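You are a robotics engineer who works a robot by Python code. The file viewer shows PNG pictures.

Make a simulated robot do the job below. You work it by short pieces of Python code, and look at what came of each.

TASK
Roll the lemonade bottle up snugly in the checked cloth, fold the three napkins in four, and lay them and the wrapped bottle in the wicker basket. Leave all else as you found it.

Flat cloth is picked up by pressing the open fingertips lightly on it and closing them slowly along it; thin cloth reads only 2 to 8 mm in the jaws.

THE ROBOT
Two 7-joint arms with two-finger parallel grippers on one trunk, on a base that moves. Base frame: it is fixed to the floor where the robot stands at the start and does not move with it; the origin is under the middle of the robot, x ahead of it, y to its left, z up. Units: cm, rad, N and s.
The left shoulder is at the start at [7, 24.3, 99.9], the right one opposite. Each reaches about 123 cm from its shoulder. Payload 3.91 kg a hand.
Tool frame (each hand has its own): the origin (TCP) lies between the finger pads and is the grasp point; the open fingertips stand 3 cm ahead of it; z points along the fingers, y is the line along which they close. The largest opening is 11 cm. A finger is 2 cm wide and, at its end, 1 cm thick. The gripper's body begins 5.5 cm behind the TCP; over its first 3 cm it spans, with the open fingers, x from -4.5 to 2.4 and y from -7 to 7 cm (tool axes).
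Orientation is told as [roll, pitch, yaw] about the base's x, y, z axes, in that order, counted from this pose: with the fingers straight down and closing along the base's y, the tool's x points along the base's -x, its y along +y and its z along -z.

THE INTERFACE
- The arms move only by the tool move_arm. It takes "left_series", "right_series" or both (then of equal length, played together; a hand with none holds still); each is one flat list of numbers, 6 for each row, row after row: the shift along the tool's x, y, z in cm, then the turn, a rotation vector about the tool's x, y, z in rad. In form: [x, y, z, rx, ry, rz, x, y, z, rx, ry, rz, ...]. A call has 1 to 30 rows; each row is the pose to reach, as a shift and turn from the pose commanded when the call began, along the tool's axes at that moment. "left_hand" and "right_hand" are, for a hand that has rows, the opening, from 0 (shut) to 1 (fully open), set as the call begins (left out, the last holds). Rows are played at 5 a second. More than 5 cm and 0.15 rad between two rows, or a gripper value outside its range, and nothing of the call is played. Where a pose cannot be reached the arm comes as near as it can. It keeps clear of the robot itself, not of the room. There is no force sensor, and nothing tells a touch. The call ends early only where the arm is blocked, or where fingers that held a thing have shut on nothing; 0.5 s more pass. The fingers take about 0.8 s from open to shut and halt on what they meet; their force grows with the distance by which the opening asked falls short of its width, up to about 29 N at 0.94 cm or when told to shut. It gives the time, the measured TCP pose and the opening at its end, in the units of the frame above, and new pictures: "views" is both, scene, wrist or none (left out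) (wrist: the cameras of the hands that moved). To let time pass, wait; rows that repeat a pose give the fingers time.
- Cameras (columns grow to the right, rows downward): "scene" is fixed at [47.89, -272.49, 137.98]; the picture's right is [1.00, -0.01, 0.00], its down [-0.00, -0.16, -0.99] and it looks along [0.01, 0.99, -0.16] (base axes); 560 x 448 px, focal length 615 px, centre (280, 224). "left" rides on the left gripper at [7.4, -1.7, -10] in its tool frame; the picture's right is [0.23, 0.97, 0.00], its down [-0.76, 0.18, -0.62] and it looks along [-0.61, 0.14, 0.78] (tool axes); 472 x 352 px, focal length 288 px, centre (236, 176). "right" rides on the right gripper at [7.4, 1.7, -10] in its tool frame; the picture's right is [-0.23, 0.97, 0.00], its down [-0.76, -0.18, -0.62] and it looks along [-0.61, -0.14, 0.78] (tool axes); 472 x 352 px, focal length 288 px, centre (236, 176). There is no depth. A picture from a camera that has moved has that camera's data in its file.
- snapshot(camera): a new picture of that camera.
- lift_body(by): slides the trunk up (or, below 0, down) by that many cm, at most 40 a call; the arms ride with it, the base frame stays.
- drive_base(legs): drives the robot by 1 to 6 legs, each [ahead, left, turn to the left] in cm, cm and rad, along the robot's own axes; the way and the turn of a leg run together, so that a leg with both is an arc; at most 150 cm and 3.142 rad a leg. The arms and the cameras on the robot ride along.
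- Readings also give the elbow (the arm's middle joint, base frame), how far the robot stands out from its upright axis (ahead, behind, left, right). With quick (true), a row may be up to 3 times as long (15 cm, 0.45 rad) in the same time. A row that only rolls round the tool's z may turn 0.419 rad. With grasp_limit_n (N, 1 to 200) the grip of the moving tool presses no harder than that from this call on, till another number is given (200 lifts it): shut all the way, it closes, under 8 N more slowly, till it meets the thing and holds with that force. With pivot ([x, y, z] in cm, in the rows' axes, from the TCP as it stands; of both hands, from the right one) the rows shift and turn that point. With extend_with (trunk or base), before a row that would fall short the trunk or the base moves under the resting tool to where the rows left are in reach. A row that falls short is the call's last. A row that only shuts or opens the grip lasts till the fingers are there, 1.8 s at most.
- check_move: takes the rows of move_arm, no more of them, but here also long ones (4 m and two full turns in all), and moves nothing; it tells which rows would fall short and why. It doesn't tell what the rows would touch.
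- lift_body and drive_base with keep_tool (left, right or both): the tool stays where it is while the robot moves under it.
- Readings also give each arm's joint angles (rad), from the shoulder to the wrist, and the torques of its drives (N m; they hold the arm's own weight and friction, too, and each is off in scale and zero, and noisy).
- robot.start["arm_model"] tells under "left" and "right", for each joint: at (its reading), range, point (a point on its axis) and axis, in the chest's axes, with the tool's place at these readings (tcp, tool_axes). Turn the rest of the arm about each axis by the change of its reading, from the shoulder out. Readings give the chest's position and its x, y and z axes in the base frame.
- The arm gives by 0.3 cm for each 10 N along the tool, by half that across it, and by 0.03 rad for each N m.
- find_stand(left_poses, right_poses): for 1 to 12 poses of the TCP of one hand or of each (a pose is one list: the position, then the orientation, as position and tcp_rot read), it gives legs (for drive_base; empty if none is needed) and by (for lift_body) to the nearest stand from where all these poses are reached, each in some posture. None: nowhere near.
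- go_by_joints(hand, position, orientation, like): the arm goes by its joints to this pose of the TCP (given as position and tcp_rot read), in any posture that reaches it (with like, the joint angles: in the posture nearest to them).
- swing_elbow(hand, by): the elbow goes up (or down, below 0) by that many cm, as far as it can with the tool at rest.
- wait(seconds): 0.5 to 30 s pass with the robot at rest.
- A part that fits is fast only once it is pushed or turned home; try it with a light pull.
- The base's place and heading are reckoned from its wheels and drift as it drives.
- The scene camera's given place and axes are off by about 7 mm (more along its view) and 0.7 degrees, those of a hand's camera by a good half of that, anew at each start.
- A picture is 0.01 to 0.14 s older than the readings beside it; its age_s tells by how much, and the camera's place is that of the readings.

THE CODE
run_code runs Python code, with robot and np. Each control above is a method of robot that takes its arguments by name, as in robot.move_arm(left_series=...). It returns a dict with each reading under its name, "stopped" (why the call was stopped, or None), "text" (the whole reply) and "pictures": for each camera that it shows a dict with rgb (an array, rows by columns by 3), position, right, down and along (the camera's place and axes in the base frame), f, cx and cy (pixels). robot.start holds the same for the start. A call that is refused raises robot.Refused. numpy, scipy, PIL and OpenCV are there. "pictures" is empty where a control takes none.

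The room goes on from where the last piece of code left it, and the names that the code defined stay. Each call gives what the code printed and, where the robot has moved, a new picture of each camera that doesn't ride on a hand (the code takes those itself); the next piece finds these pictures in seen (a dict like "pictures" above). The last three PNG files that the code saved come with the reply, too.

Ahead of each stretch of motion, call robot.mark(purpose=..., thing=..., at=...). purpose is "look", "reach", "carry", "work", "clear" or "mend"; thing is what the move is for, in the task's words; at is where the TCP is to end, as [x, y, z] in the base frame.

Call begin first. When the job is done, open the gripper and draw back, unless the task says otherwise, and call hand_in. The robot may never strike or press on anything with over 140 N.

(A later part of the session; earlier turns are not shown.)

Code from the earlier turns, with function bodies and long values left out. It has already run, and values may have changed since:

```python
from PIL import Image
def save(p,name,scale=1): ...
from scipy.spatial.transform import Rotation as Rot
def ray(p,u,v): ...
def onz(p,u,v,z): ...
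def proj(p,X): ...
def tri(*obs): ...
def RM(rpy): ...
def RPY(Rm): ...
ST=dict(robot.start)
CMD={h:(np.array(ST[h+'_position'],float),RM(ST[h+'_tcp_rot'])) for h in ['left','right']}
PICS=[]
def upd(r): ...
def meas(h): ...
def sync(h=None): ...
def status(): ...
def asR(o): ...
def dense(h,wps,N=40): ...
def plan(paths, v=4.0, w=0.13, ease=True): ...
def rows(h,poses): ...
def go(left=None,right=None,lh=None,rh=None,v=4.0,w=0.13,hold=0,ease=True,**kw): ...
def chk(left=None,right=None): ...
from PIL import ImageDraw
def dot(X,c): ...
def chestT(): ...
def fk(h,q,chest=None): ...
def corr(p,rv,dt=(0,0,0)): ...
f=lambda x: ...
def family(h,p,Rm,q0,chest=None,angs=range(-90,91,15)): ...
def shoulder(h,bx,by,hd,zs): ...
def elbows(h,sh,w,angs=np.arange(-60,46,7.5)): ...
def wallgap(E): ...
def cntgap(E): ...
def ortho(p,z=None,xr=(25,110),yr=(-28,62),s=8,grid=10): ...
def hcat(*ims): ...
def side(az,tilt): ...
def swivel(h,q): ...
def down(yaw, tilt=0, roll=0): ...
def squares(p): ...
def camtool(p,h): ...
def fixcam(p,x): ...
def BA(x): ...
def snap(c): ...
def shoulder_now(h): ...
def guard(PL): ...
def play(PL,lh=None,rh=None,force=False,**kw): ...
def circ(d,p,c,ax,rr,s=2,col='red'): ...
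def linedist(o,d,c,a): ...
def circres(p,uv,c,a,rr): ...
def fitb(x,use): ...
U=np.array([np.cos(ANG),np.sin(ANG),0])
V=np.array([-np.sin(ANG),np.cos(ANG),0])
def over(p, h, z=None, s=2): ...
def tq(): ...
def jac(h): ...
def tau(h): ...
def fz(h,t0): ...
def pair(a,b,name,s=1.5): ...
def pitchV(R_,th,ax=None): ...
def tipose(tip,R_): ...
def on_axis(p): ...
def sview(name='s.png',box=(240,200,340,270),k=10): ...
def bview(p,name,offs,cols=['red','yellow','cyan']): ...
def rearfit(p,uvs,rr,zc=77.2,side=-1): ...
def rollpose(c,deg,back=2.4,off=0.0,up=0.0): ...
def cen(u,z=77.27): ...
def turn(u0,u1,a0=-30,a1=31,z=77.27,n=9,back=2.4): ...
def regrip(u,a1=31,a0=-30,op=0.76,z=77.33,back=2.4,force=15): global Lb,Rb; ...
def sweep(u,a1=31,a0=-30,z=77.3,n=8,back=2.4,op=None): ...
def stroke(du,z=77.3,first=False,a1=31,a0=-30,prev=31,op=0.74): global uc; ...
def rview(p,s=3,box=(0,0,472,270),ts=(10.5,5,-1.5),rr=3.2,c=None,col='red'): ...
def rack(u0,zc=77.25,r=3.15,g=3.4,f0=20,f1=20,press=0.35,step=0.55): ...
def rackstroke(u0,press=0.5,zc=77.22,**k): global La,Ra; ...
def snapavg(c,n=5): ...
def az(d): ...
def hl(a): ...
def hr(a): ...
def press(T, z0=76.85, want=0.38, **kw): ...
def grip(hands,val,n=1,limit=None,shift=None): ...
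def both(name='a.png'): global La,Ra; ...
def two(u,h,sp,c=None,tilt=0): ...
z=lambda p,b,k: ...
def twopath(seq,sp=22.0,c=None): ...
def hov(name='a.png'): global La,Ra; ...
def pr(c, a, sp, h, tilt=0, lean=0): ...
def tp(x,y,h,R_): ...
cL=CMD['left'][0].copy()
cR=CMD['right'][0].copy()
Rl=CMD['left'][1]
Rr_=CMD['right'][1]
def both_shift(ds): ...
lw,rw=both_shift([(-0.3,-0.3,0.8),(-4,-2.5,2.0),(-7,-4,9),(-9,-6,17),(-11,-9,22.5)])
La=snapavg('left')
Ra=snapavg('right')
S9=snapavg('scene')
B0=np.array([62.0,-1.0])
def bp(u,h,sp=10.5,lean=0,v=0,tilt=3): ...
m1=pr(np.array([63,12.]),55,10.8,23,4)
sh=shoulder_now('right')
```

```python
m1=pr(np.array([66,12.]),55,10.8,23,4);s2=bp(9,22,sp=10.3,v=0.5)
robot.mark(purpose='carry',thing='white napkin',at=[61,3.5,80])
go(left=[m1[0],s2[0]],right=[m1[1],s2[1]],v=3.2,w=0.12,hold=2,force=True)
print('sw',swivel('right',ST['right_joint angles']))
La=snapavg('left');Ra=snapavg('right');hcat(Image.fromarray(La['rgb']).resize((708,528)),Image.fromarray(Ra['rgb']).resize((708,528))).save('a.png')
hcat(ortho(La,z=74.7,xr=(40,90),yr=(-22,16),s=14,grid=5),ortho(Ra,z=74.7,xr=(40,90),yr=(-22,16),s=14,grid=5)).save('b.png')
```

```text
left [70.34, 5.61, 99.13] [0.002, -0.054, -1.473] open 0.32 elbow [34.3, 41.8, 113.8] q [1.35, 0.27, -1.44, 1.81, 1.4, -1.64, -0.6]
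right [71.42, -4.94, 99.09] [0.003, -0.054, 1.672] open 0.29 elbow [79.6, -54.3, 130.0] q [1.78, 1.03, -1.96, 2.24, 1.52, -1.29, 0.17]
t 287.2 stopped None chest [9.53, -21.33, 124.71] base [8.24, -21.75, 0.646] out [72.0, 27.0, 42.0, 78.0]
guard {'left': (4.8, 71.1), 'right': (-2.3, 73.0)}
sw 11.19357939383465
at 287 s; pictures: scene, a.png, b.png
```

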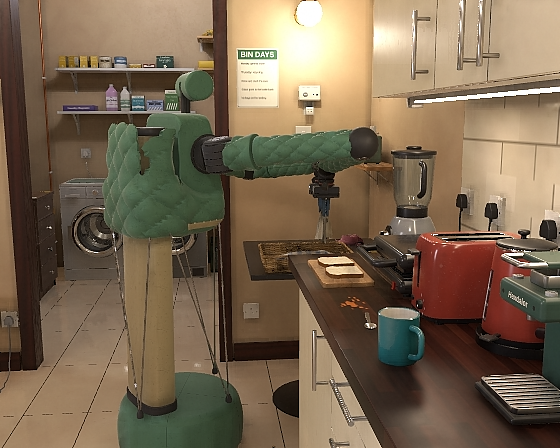

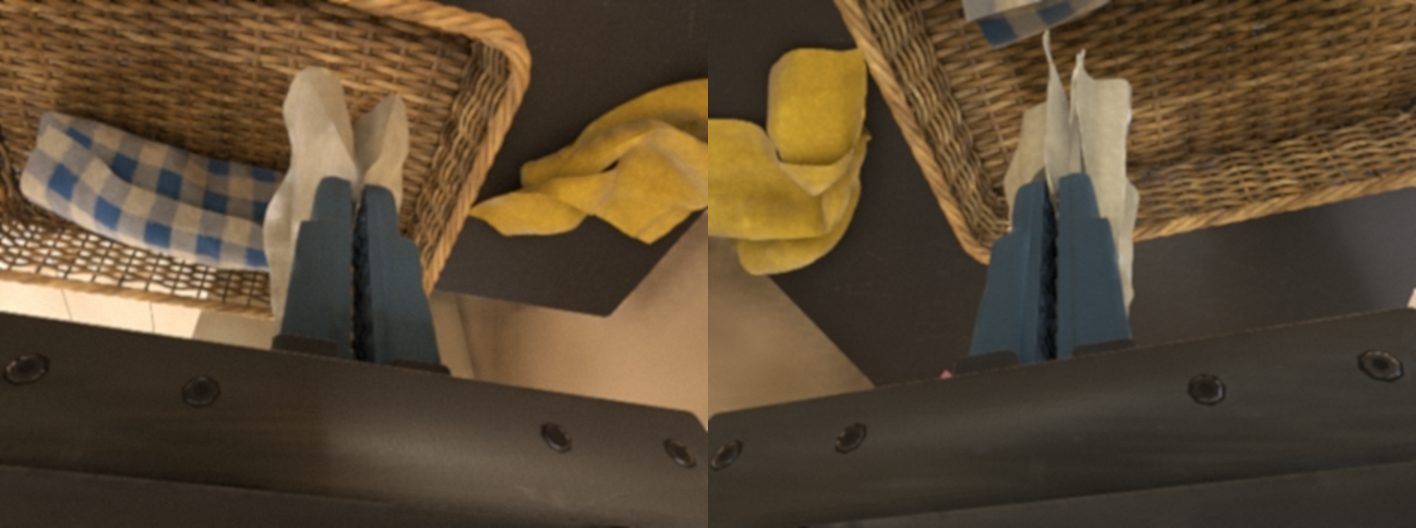

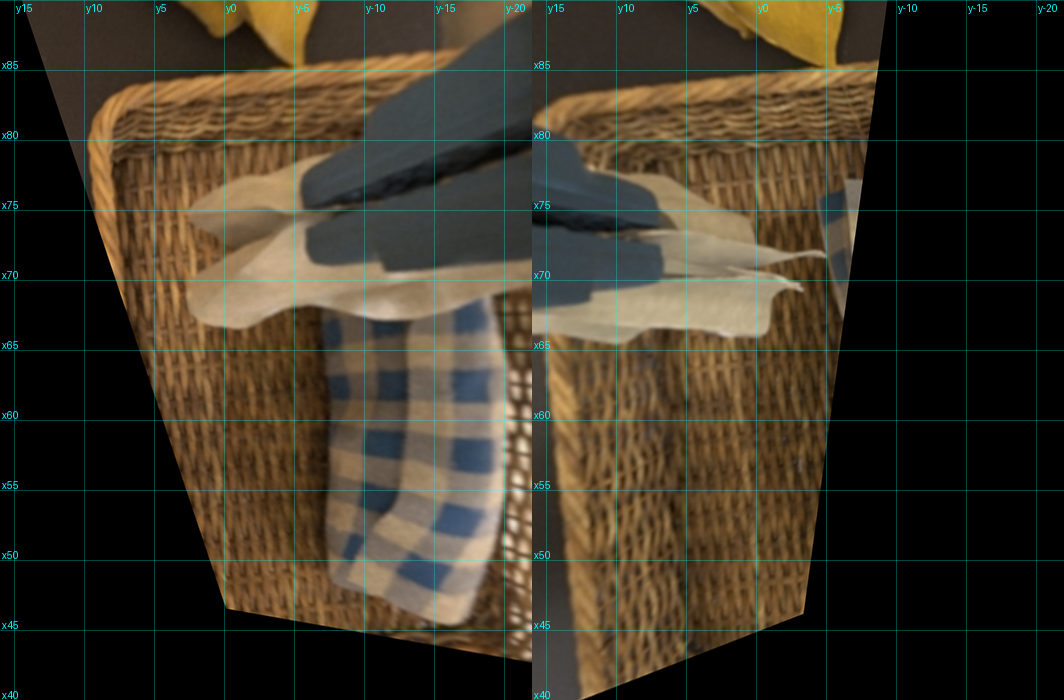

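```python
seq=[bp(13,18,10.3,0,1.0),bp(13.5,13.8,10.3,0,1.0),bp(12,12.0,10.3,-5,1.0),bp(9.5,11.3,10.3,-10,0.9),bp(6.5,10.0,10.2,-13,0.8)]
go(left=[s[0] for s in seq],right=[s[1] for s in seq],v=2.0,w=0.1,force=True)
La=snapavg('left');Ra=snapavg('right');hcat(Image.fromarray(La['rgb']).resize((708,528)),Image.fromarray(Ra['rgb']).resize((708,528))).save('a.png')
S9=snapavg('scene');z(S9,(270,180,370,260),9).save('s.png')
```

```text
left [67.19, 5.53, 87.05] [0.229, -0.051, -1.487] open 0.32 elbow [29.1, 43.6, 107.3] q [1.22, 0.36, -1.57, 1.93, 1.05, -1.41, -0.54]
right [68.23, -4.87, 87.02] [-0.227, -0.049, 1.677] open 0.29 elbow [81.29, -49.4, 124.8] q [1.62, 0.94, -2.07, 2.29, 1.02, -1.26, 0.46]
t 290.0 stopped None chest [9.46, -21.31, 124.9] base [8.24, -21.75, 0.646] out [68.0, 27.0, 46.0, 75.0]
guard {'left': (13.3, 76.2), 'right': (-2.6, 58.4)}
at 290 s; pictures: scene, a.png, s.png
```

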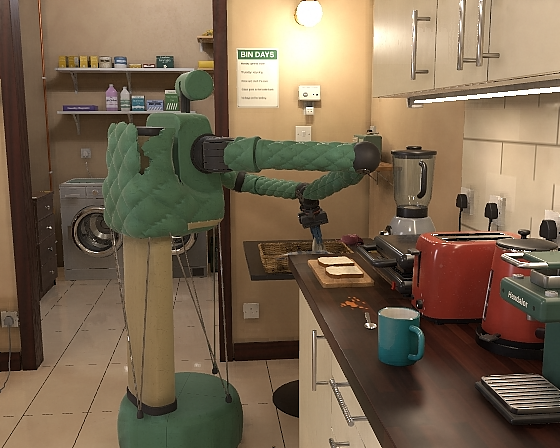

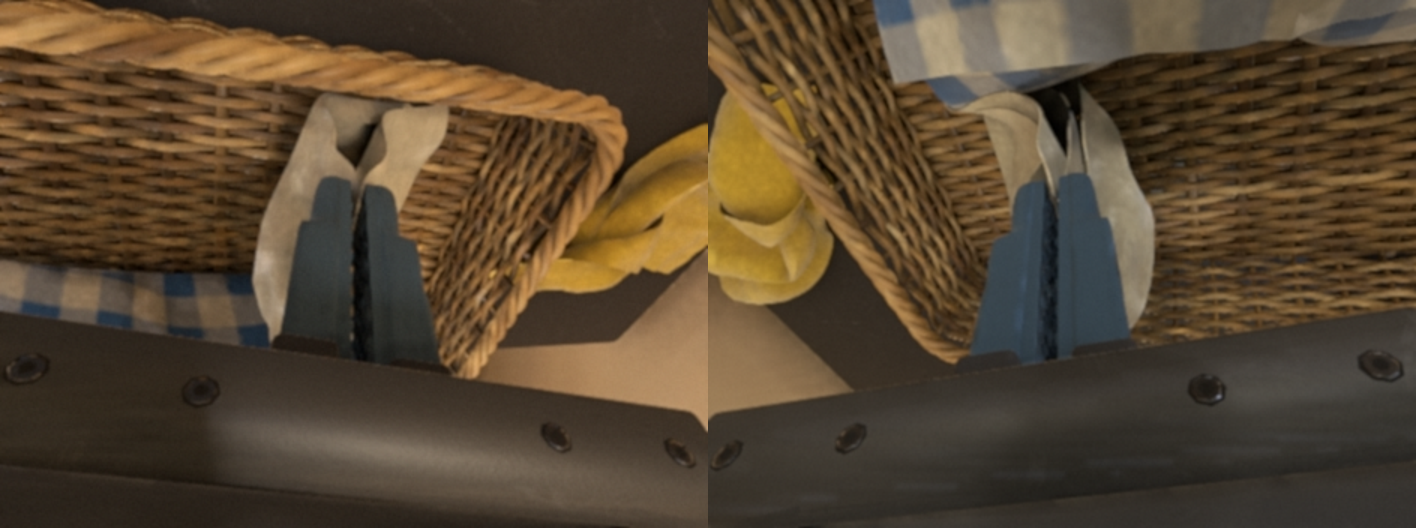

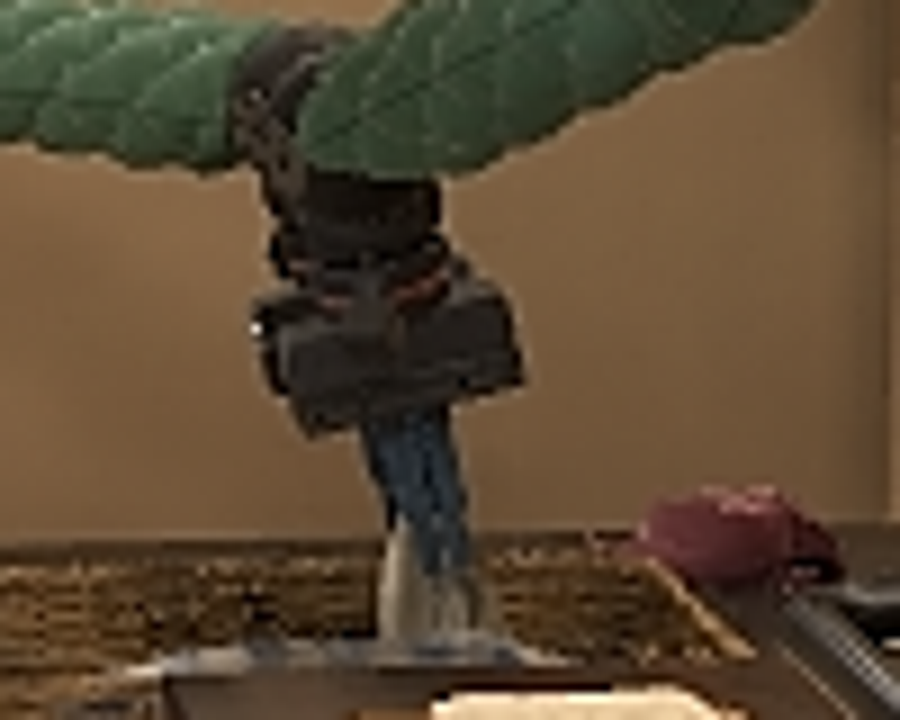

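```python
seq=[bp(3.0,8.6,10.2,-14,0.7),bp(0,6.6,10.1,-15,0.6),bp(-2.5,4.0,10.0,-15,0.4)]
go(left=[s[0] for s in seq],right=[s[1] for s in seq],v=1.8,w=0.1,force=True)
La=snapavg('left');Ra=snapavg('right');hcat(Image.fromarray(La['rgb']).resize((708,528)),Image.fromarray(Ra['rgb']).resize((708,528))).save('a.png')
```

```text
left [58.23, 4.16, 81.0] [0.258, -0.054, -1.485] open 0.32 elbow [23.6, 45.1, 103.0] q [1.12, 0.45, -1.64, 2.09, 0.87, -1.38, -0.44]
right [59.15, -6.03, 80.99] [-0.264, -0.049, 1.681] open 0.29 elbow [81.9, -44.2, 119.2] q [1.47, 0.83, -2.12, 2.38, 0.79, -1.34, 0.7]
t 292.2 stopped None chest [9.36, -21.28, 124.9] base [8.24, -21.75, 0.646] out [62.0, 27.0, 52.0, 72.0]
guard {'left': (11.1, 65.5), 'right': (-2.0, 50.1)}
at 292 s; pictures: scene, a.png
```

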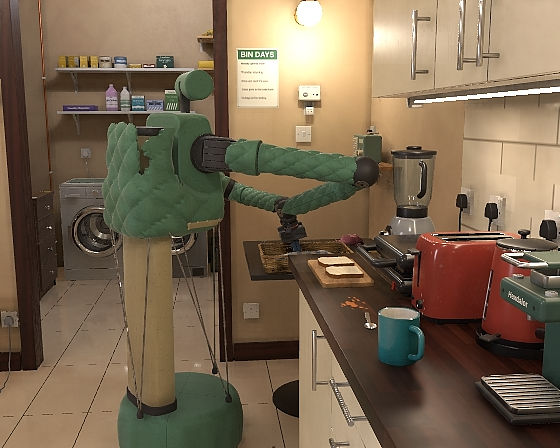

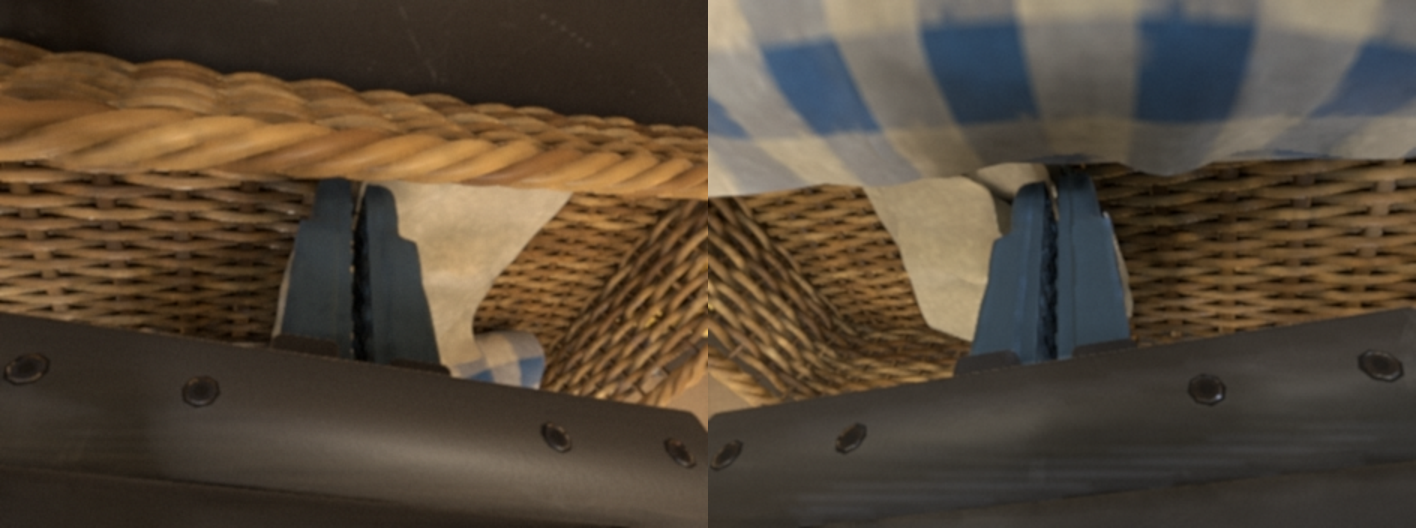

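```python
seq=[bp(-3.6,3.3,9.9,-12,0.35)]
go(left=[s[0] for s in seq],right=[s[1] for s in seq],v=1.5,w=0.1,force=True,verbose=False)
robot.mark(purpose='clear',thing='white napkin',at=[56,4,95])
grip_=bp(-5.2,3.3,9.9,-12,0.35)
play({'left':[CMD['left'],grip_[0]],'right':[CMD['right'],grip_[1]]},lh=0.3,rh=0.3,force=True,verbose=False)
La=snapavg('left');Ra=snapavg('right');pair(La,Ra,'b.png')
seq=[bp(-6.5,5.5,9.9,-10,0.35),bp(-5,12,11,-5,0.5),bp(0,19,13,0,2)]
go(left=[s[0] for s in seq],right=[s[1] for s in seq],v=3,w=0.1,force=True)
La=snapavg('left');Ra=snapavg('right');hcat(Image.fromarray(La['rgb']).resize((708,528)),Image.fromarray(Ra['rgb']).resize((708,528))).save('a.png')
```

```text
left [61.14, 7.58, 96.08] [0.004, -0.051, -1.473] open 3.32 elbow [27.8, 46.3, 112.3] q [1.31, 0.42, -1.48, 2.02, 1.36, -1.61, -0.53]
right [62.49, -5.7, 96.01] [-0.003, -0.054, 1.669] open 3.3 elbow [80.6, -51.8, 128.0] q [1.71, 0.98, -1.96, 2.39, 1.39, -1.28, 0.39]
t 297.1 stopped None chest [9.44, -21.29, 124.85] base [8.24, -21.75, 0.646] out [68.0, 27.0, 50.0, 76.0]
guard {'left': (10.1, 62.6), 'right': (-2.2, 46.5)}
at 297 s; pictures: scene, b.png, a.png
```

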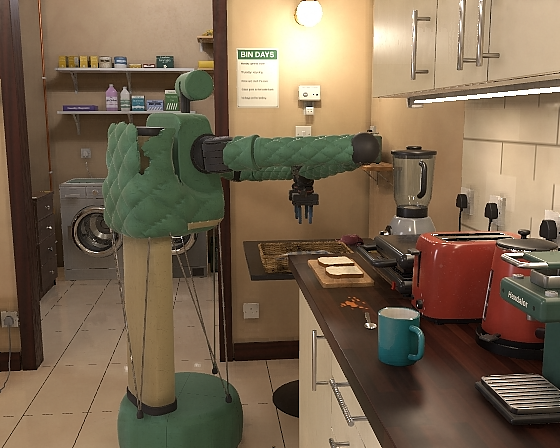

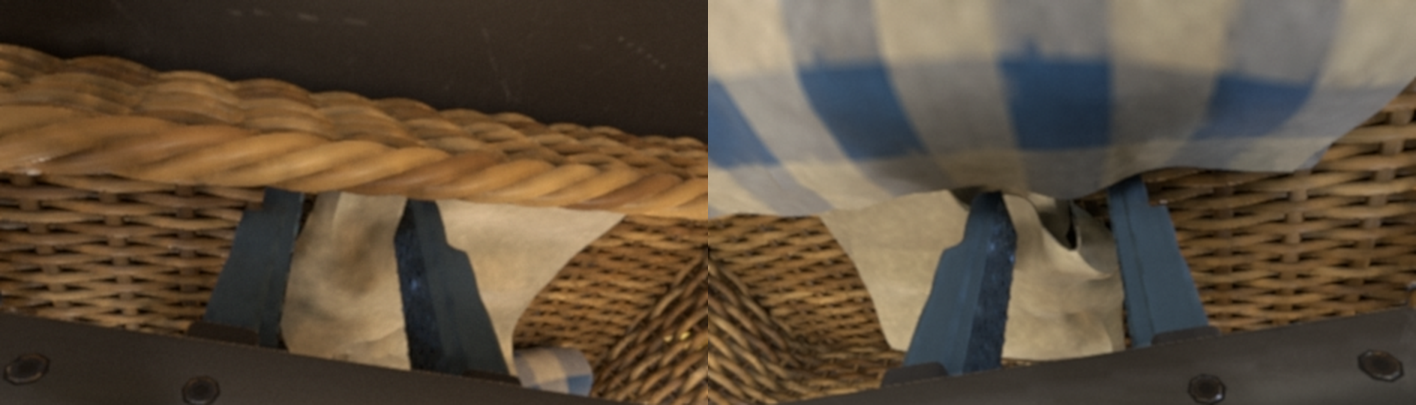

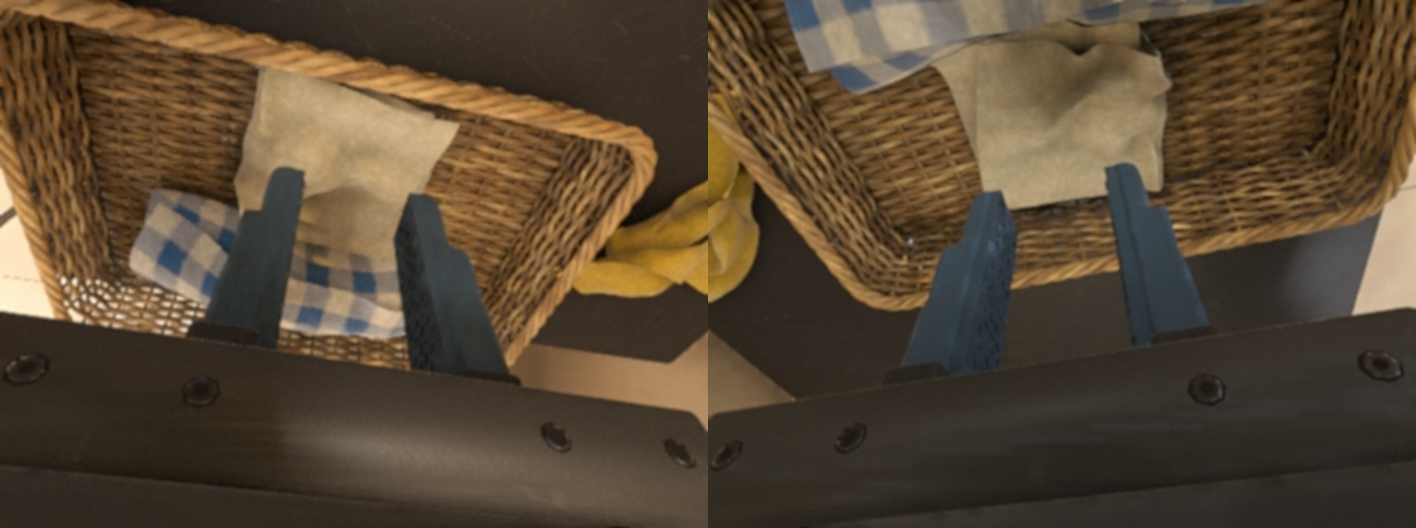

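```python
hcat(ortho(La,z=75.2,xr=(42,84),yr=(-20,12),s=20,grid=5),ortho(Ra,z=75.2,xr=(42,84),yr=(-20,12),s=20,grid=5)).save('b.png')
hcat(z(La,(130,20,330,200),4),z(Ra,(130,0,330,180),4)).save('a.png')
```

```text
at 297 s; pictures: b.png, a.png
```

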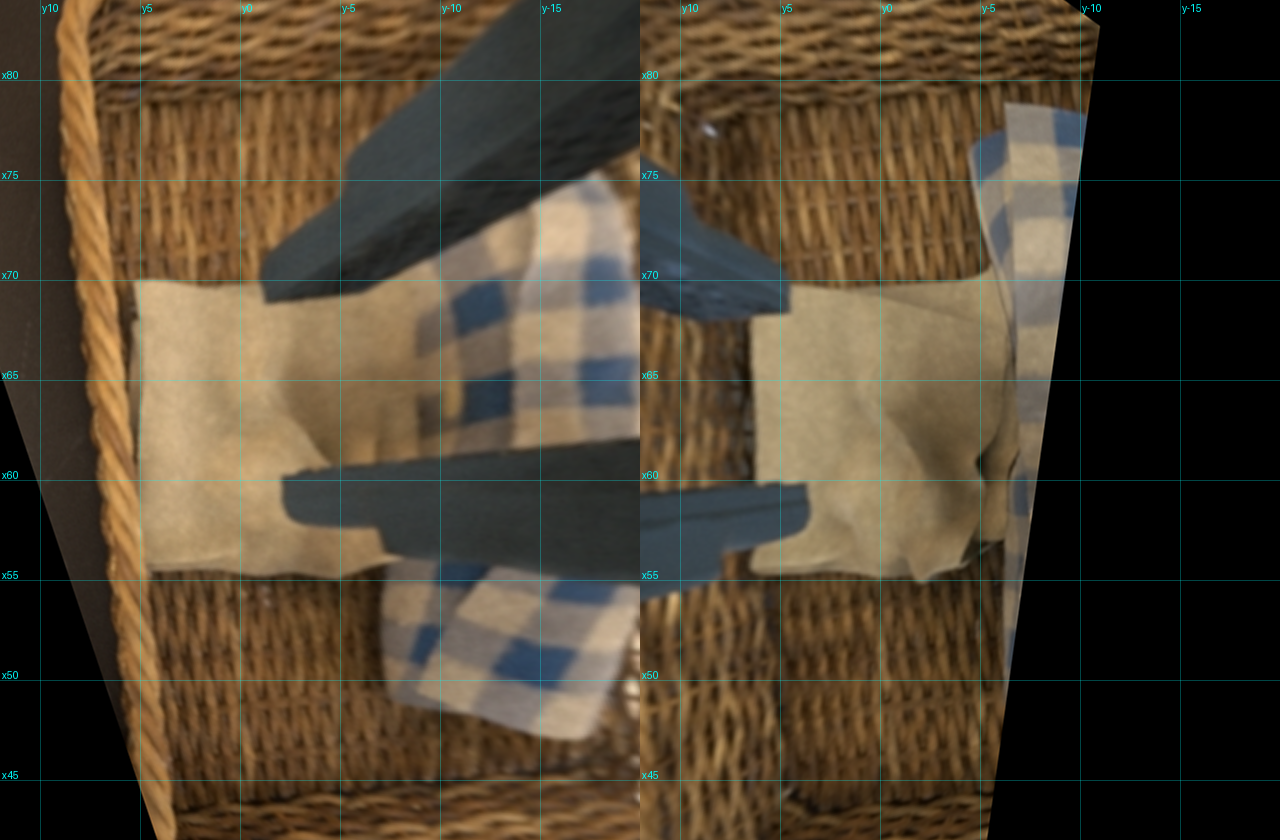

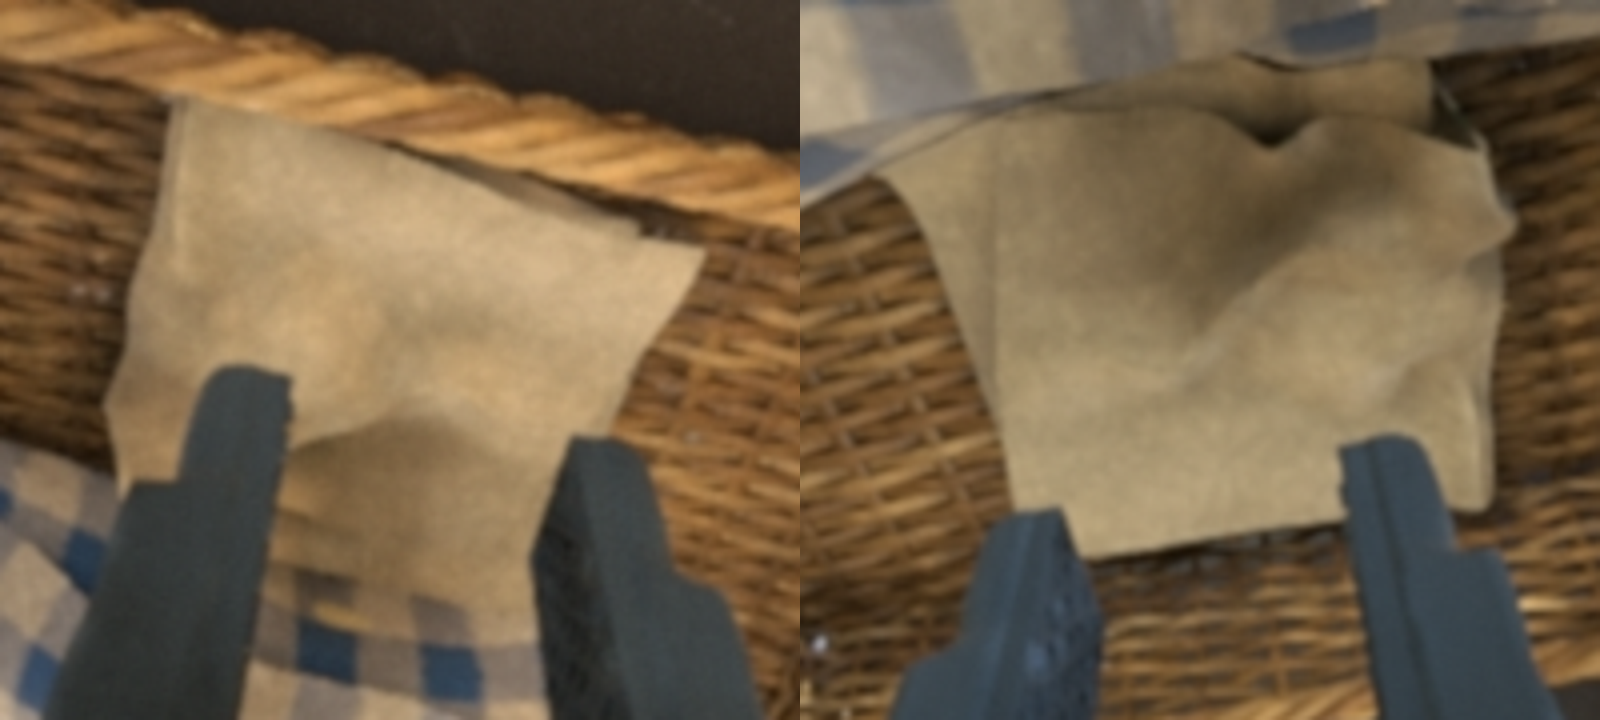

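```python
lw=[tipose([68,25,74.1+18],hl(50)),tipose([77,41,74.1+13],hl(95))]
rw=[tipose([76,10,74.1+19],hr(15)),tipose([91,30,74.1+13],hr(25))]
r=chk(lw,rw)
PL=plan({'left':lw,'right':rw});print(guard(PL))
if 'every row' in r['text']:
    robot.mark(purpose='reach',thing='pink napkin',at=[81,46,78])
    go(left=lw,right=rw,lh=0.42,rh=0.42,v=4.5,w=0.14,force=guard(PL)['left'][0]>0.3)
    La=snapavg('left');Ra=snapavg('right');hcat(z(La,(60,0,412,230),3)).save('a.png');z(Ra,(60,0,412,230),3).save('b.png')
```

```text
every row is in reach
{'left': (7.7, 88.1), 'right': (-2.3, 92.7)}
!! left err 4.7 stopped in row 13 (right hand): the arm was blocked; the commanded pose is now the measured one
!! right err 6.52 stopped in row 13 (right hand): the arm was blocked; the commanded pose is now the measured one
time_s: 299.9
left_position: [74.61, 37.19, 91.45]
left_tcp_rot: [-0.007, 0.005, -0.101]
left_opening: 4.62
left_joint angles: [1.286, 0.475, -1.389, 1.442, 1.312, -1.581, 0.197]
left_joint torques: [54.3, -3.86, 16.52, 7.72, 0.64, -0.25, 0.06]
left_elbow: [24.9, 47.8, 111.8]
right_position: [86.94, 25.11, 91.55]
right_tcp_rot: [0.005, 0.005, 1.965]
right_opening: 4.6
right_joint angles: [1.606, 0.452, -1.892, 1.372, 1.658, -1.278, -0.419]
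right_joint torques: [51.21, -0.71, 17.95, -2.38, -0.08, 0.0, 0.17]
right_elbow: [81.0, -23.3, 125.7]
left joints allow a turn about the tool's z of: [3.142, -3.142]
right joints allow a turn about the tool's z of: [3.491, -2.443]
trunk travel left (down, up): [-69.6, 24.4]
robot x, y, heading: [8.24, -21.75, 0.646]
stands out: [98.0, 27.0, 55.0, 54.0]
chest position: [9.52, -20.91, 125.06]
chest axes: [[0.8002, 0.5996, -0.0114], [-0.5997, 0.8002, 0.0001], [0.0092, 0.0068, 0.9999]]
stopped in row 13 (right hand): the arm was blocked; the commanded pose is now the measured one
left [74.61, 37.19, 91.45] [-0.007, 0.005, -0.101] open 4.62 elbow [24.9, 47.8, 111.8] q [1.29, 0.48, -1.39, 1.44, 1.31, -1.58, 0.2]
right [86.94, 25.11, 91.55] [0.005, 0.005, 1.965] open 4.6 elbow [81.0, -23.3, 125.7] q [1.61, 0.45, -1.89, 1.37, 1.66, -1.28, -0.42]
t 299.9 stopped stopped in row 13 (right hand): the arm was blocked; the commanded pose is now the measured one chest [9.52, -20.91, 125.06] base [8.24, -21.75, 0.646] out [98.0, 27.0, 55.0, 54.0]
guard {'left': (7.7, 88.1), 'right': (-2.3, 92.7)}
at 300 s; pictures: scene, a.png, b.png
```

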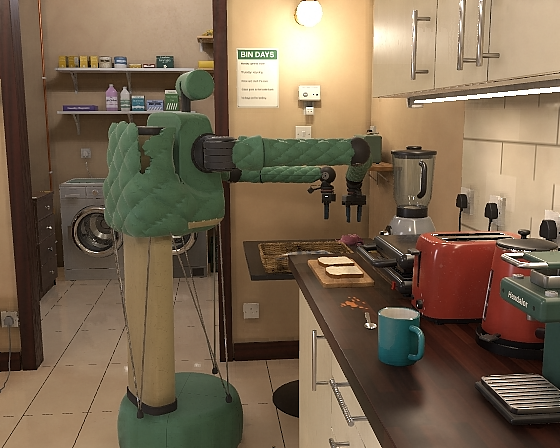

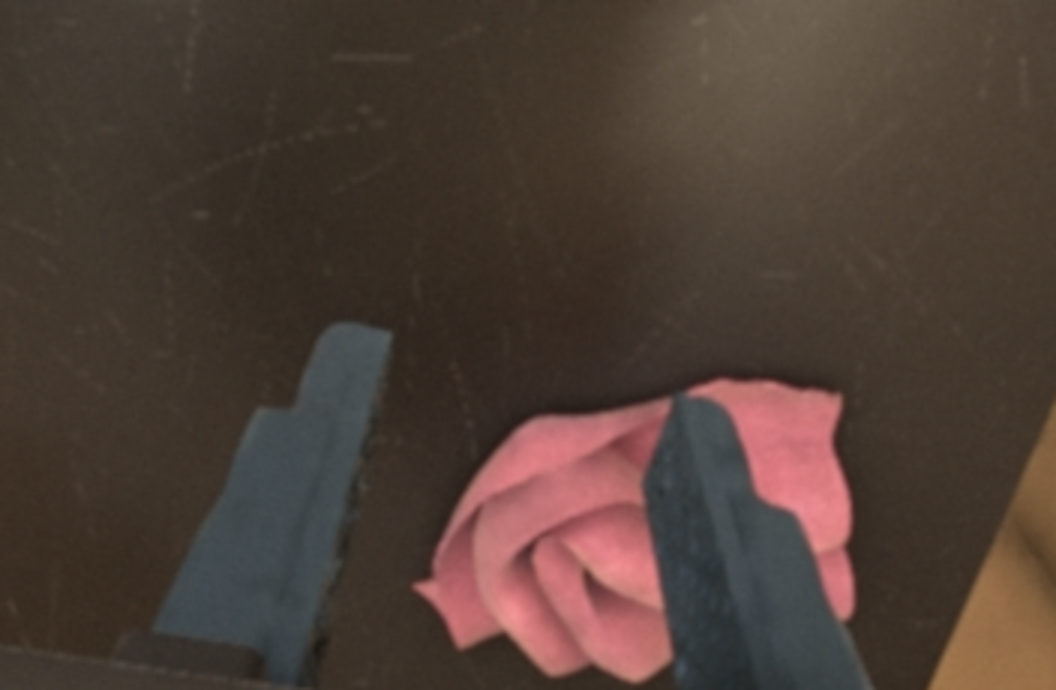

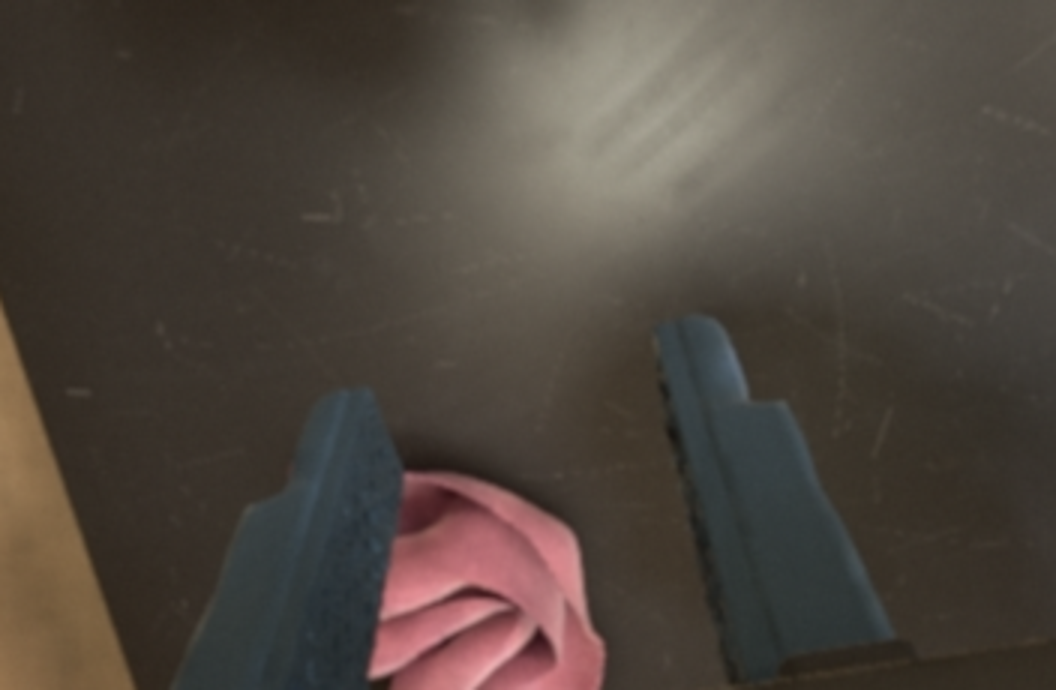

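```python
S9=snapavg('scene',8);S0=robot.start['pictures']['scene']
b=(320,110,420,230)
hcat(z(S0,b,7),z(S9,b,7)).save('s.png')
print(len(PICS),[ (i,c) for i,(c,p) in enumerate(PICS)][:12])
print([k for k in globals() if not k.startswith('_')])
```

```text
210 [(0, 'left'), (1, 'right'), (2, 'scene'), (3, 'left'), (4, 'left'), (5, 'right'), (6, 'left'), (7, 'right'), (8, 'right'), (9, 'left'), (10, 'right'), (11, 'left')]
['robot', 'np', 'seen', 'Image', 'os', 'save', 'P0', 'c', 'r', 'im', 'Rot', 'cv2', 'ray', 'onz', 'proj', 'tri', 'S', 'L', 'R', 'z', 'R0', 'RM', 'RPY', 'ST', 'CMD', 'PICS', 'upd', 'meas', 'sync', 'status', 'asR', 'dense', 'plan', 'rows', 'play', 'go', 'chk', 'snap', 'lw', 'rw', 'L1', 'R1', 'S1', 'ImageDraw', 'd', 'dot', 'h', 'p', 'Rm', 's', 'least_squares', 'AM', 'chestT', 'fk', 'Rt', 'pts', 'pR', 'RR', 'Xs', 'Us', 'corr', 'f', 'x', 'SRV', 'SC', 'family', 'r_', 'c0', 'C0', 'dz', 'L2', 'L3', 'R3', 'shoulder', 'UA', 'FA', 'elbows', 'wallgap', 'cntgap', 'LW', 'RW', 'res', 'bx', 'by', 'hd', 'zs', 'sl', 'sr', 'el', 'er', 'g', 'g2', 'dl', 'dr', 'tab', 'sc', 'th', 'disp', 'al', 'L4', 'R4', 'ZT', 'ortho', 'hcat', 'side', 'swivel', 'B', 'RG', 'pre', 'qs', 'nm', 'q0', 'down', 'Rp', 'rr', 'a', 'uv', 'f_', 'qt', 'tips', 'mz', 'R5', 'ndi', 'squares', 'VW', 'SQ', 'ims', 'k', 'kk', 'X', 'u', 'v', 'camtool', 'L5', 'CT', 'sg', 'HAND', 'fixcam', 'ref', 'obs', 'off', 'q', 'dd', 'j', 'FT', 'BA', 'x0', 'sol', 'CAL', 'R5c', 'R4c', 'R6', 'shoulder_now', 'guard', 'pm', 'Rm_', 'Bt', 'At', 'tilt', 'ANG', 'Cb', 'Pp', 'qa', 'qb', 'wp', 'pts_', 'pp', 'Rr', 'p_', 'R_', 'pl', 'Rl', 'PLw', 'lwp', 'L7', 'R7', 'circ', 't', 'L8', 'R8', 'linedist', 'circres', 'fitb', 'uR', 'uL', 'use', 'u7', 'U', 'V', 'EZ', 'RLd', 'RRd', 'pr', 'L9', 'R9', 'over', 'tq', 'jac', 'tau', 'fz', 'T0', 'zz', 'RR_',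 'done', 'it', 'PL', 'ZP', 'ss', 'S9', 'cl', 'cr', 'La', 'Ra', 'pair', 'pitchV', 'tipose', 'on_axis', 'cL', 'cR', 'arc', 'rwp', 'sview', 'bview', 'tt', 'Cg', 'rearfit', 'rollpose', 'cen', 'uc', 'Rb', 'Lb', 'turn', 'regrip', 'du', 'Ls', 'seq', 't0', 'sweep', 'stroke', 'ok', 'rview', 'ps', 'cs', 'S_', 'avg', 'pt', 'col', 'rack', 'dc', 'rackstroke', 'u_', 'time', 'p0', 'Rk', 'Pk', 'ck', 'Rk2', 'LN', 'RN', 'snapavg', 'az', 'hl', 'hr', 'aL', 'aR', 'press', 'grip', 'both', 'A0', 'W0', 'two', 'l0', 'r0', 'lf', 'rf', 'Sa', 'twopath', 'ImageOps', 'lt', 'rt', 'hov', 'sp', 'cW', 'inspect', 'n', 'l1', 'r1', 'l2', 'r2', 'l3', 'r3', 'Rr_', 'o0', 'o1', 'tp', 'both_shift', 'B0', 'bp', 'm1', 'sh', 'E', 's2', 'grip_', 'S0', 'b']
at 300 s; pictures: s.png
```

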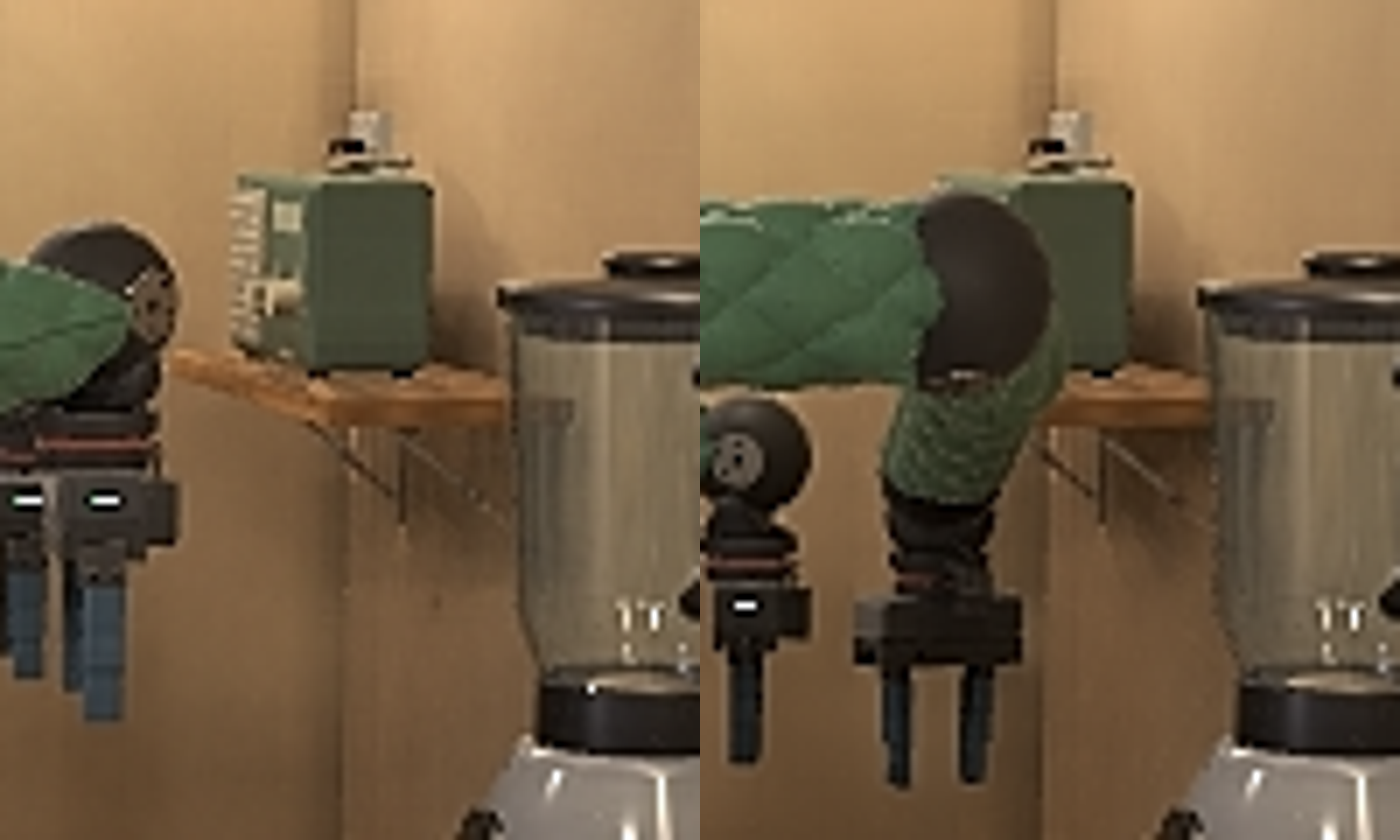

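```python
P2=PICS[2][1];print(P2['position'],S9['position'],S9['along'])
def onU(p,u,v,c):
    o,d=ray(p,u,v);return o+d*(c-o@U)/(d@U)
def onV(p,u,v,c):
    o,d=ray(p,u,v);return o+d*(c-o@V)/(d@V)
for cV in(58,62,66):
    K=onV(S9,370.3,125,cV);cU=K@U;print('corner',K.round(1),'U',cU.round(1))
    for nm,uv in[('far bracket wall',(377.5,180)),('near bracket wall',(393,184))]: print('  ',nm,onU(S9,*uv,cU).round(1))
for y in(10,17,24):
    o,d=ray(S9,367,169);X=o+d*(y-o[1])/d[1];print('near corner',X.round(1),(X@U).round(1),(X@V).round(1),'far end',onU(S9,344,162,X@U).round(1))
```

```text
[  47.89 -272.49  137.98] [  47.89 -272.49  137.98] [ 0.01257988  0.98565184 -0.16858796]
corner [102.   68.1 134.3] U 108.1
   far bracket wall [103.7  51.1 105.8]
   near bracket wall [106.4  23.  106.6]
corner [102.7  72.2 134.2] U 109.1
   far bracket wall [104.3  55.  105.4]
   near bracket wall [107.1  26.6 106.2]
corner [103.3  76.3 134.2] U 110.2
   far bracket wall [105.   58.9 105. ]
   near bracket wall [107.8  30.1 105.8]
near corner [ 91.7  10.  115. ] 92.2 1.2 far end [ 86.9  59.7 114.8]
near corner [ 92.7  17.  114.4] 93.9 8.0 far end [ 87.8  68.  114.2]
near corner [ 93.8  24.  113.8] 95.7 14.9 far end [ 88.8  76.2 113.6]
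at 300 s; pictures: none, as the robot has not moved
```

```python
def shelfgap(P_):
    Q=np.c_[P_@U,P_@V,P_[:,2]];g=1e9
    for lo,hi in[([93,4,112],[115,64,136]),([100,14,104],[115,22,113]),([100,43,104],[115,51,113]),([108,-200,0],[200,200,300])]:
        g=min(g,np.linalg.norm(np.maximum(0,np.maximum(np.array(lo)-Q,Q-np.array(hi))),axis=1).min())
    return g
def guard(PL):
    out={}
    for h,poses in PL.items():
        sh=shoulder_now(h);g=1e9;dm=0;gs=1e9
        sw=swivel(h,ST[h+'_joint angles'])
        for p,Rm in poses:
            w=p-19*Rm[:,2]
            d,E=elbows(h,sh,w,np.arange(-60,46,7.5) if h=='left' else sw+np.arange(-15,16,7.5));dm=max(dm,d)
            if h=='left': g=min(g,wallgap(E))
            else:
                for lo,hi in[([52,-300,0],[120,-54,93]),([72,-300,0],[120,-62,103]),([82,-300,145],[120,-58,300])]:
                    g=min(g,np.linalg.norm(np.maximum(0,np.maximum(np.array(lo)-E,E-np.array(hi))),axis=1).min()-7)
                g=min(g,(np.hypot(np.maximum(0,np.hypot(E[:,0]-96,E[:,1]+65)-9.5),np.maximum(0,E[:,2]-130))-6.5).min())
            E2=elbows(h,sh,w,sw+np.arange(-10,11,10))[1]
            pts=np.concatenate([w+(e-w)*np.linspace(0,1,14)[:,None] for e in E2]+[p+(w-p)*np.linspace(0.3,1,5)[:,None]])
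            gs=min(gs,shelfgap(pts)-6)
        out[h]=(round(float(min(g,gs)),1),round(float(dm),1),round(float(gs),1))
    return out
print(guard({'right':[(np.array([89.5,28.5,90.5]),hr(25))]}),guard({'right':[CMD['right']]}),guard({'right':[(np.array([91,34,78]),hr(25))]}),guard({'right':[(np.array([90,34,83]),hr(25))]}))
ims=[ortho(La,z=75,xr=(76,102),yr=(28,58),s=24,grid=2),ortho(Ra,z=75,xr=(76,102),yr=(28,58),s=24,grid=2)]
hcat(*ims).save('b.png')
# earlier views of the pink napkin
cand=[]
for i,(c_,p_) in enumerate(PICS):
    if c_=='scene': continue
    rgb=p_['rgb'].astype(int);m=(rgb[...,0]>1.45*rgb[...,1])&(rgb[...,2]>0.95*rgb[...,1])&(rgb[...,0]>90)
    cand.append((int(m.sum()),i,c_))
cand.sort(reverse=True);print(cand[:16])
sel=[i for _,i,_ in cand[:12]]
sheet=Image.new('RGB',(472*4,250*3))
for k,i in enumerate(sel):
    im=Image.fromarray(PICS[i][1]['rgb']).crop((0,0,472,250));ImageDraw.Draw(im).text((5,5),str(i));sheet.paste(im,(472*(k%4),250*(k//4)))
sheet.save('a.png')
```

```text
{'right': (-3.5, 90.3, -3.5)} {'right': (-1.8, 86.1, -1.8)} {'right': (3.3, 98.1, 3.3)} {'right': (0.8, 96.2, 0.8)}
[(18381, 128, 'left'), (18367, 126, 'left'), (14544, 134, 'left'), (12351, 189, 'right'), (11765, 184, 'right'), (10437, 192, 'right'), (10087, 188, 'right'), (9983, 123, 'left'), (9768, 120, 'left'), (9575, 101, 'right'), (9444, 186, 'right'), (8505, 97, 'right'), (8049, 142, 'left'), (8019, 116, 'left'), (7886, 118, 'left'), (7219, 112, 'left')]
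at 300 s; pictures: b.png, a.png
```

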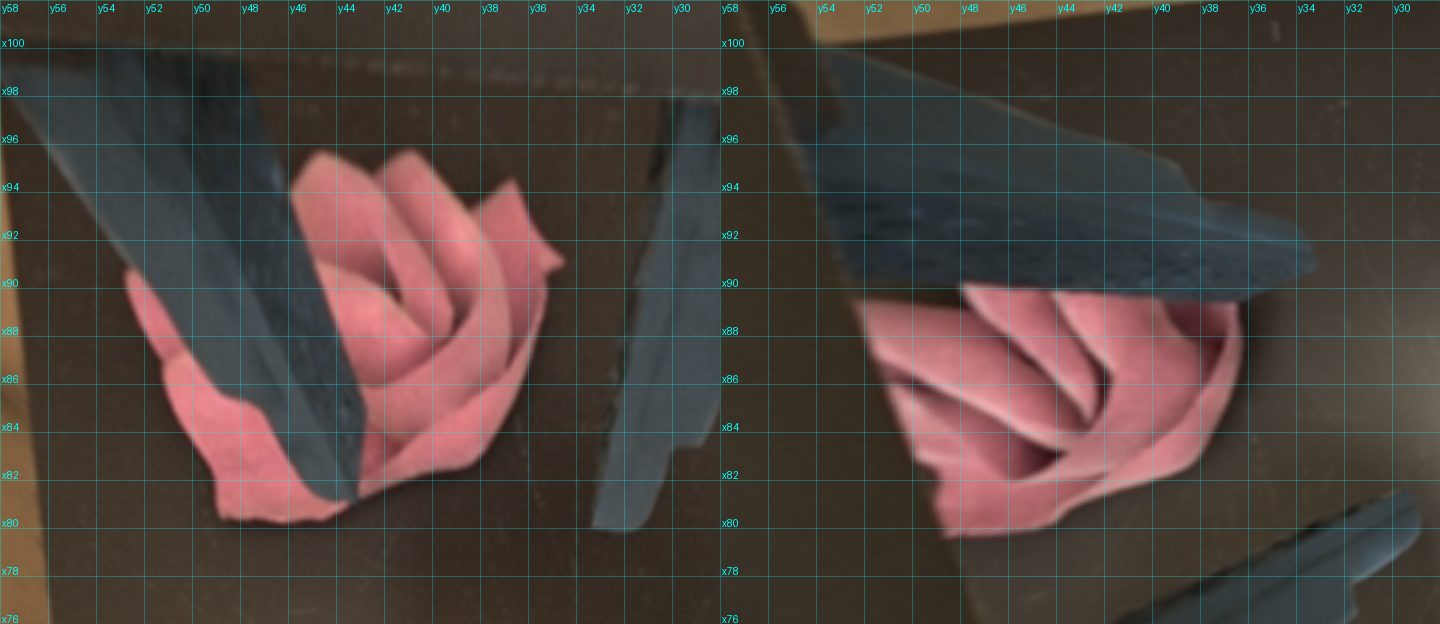

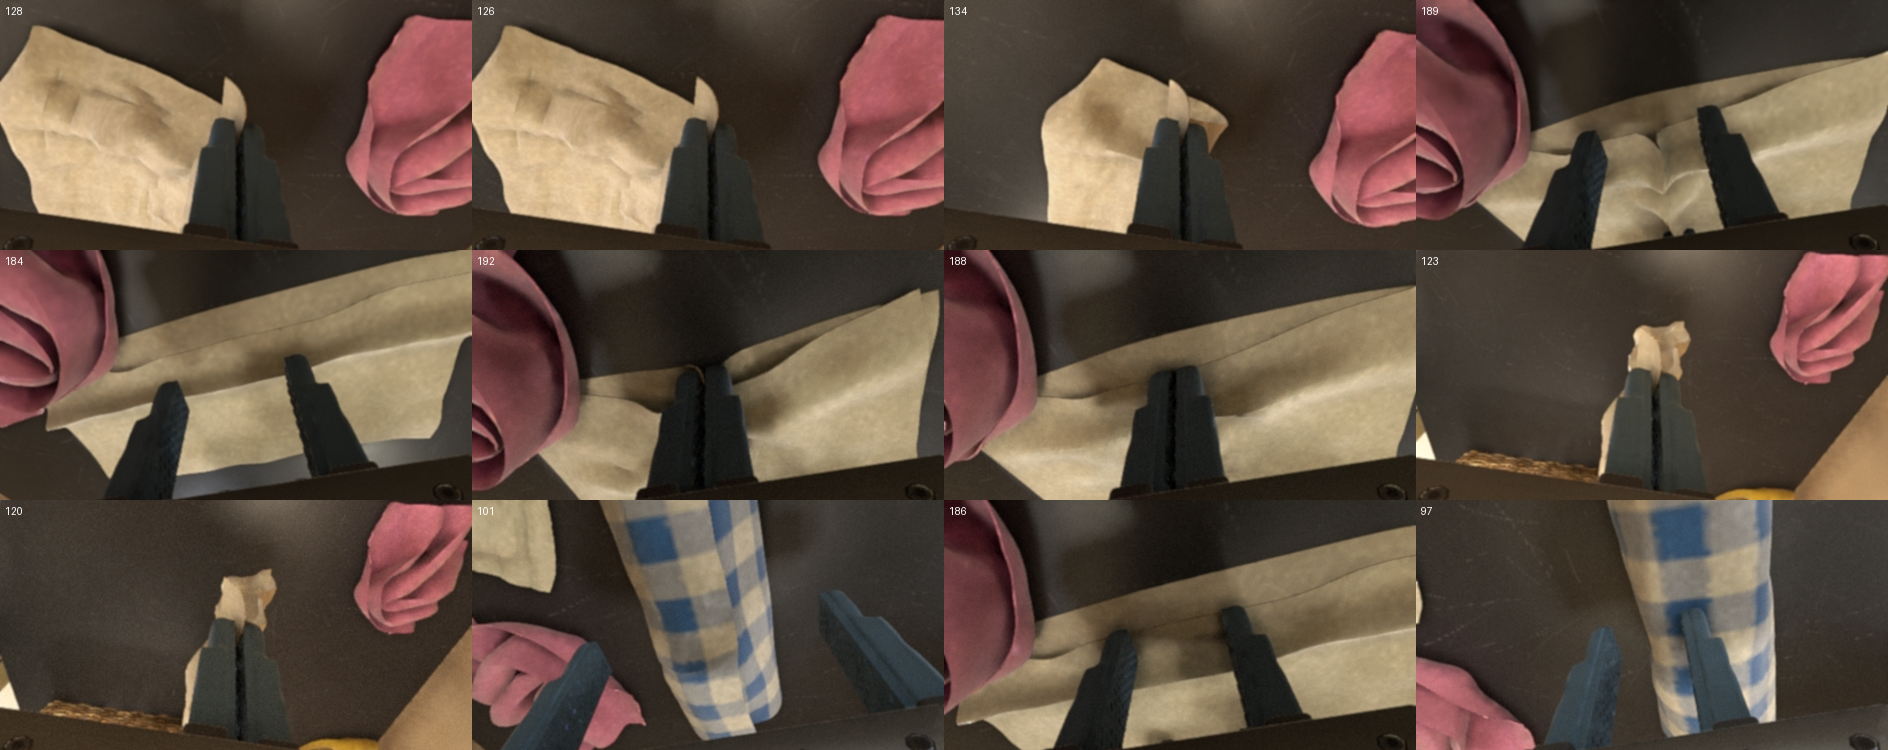

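```python
def lean(R_,a,deg): return Rot.from_rotvec(az(a+90)*np.radians(deg)).as_matrix()@R_   # deg>0: body toward azimuth a
Rs=lean(hl(5),5,-45)
print(Rs[:,2])
lw=[tipose([73,42,74.1+10],lean(hl(45),45,-15)),tipose([76.5,46.5,74.1+4.5],Rs)]
rw=[tipose([81,25,74.1+12],hr(20)),tipose([80,33,74.1+7],hr(10))]
r=chk(lw,rw)
PL=plan({'left':lw,'right':rw});g=guard(PL);print(g,guard({'right':PL['right'][1:]}))
if 'every row' in r['text'] and g['left'][0]>1:
    go(left=lw,right=rw,lh=0.36,v=3.5,w=0.13,force=True)
    La=snapavg('left');Ra=snapavg('right');z(La,(60,0,472,260),3).save('a.png');z(Ra,(30,0,412,260),3).save('b.png')
```

```text
[ 0.70441603  0.06162842 -0.70710678]
every row is in reach
{'left': (3.9, 83.7, 9.6), 'right': (-1.2, 89.1, -1.2)} {'right': (-0.1, 89.1, -0.1)}
left [74.53, 46.26, 80.62] [0.784, -0.004, -1.48] open 4.12 elbow [12.6, 51.6, 108.2] q [1.17, 0.7, -1.55, 1.53, 0.86, -0.6, -1.0]
right [79.97, 32.97, 83.99] [0.004, 0.003, 1.752] open 4.6 elbow [77.9, -14.9, 121.0] q [1.52, 0.29, -1.9, 1.27, 1.62, -1.22, -0.13]
t 304.0 stopped None chest [9.4, -20.72, 125.06] base [8.24, -21.75, 0.646] out [98.0, 27.0, 65.0, 46.0]
guard {'left': (3.9, 83.7, 9.6), 'right': (-1.2, 89.1, -1.2)}
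at 304 s; pictures: scene, a.png, b.png
```

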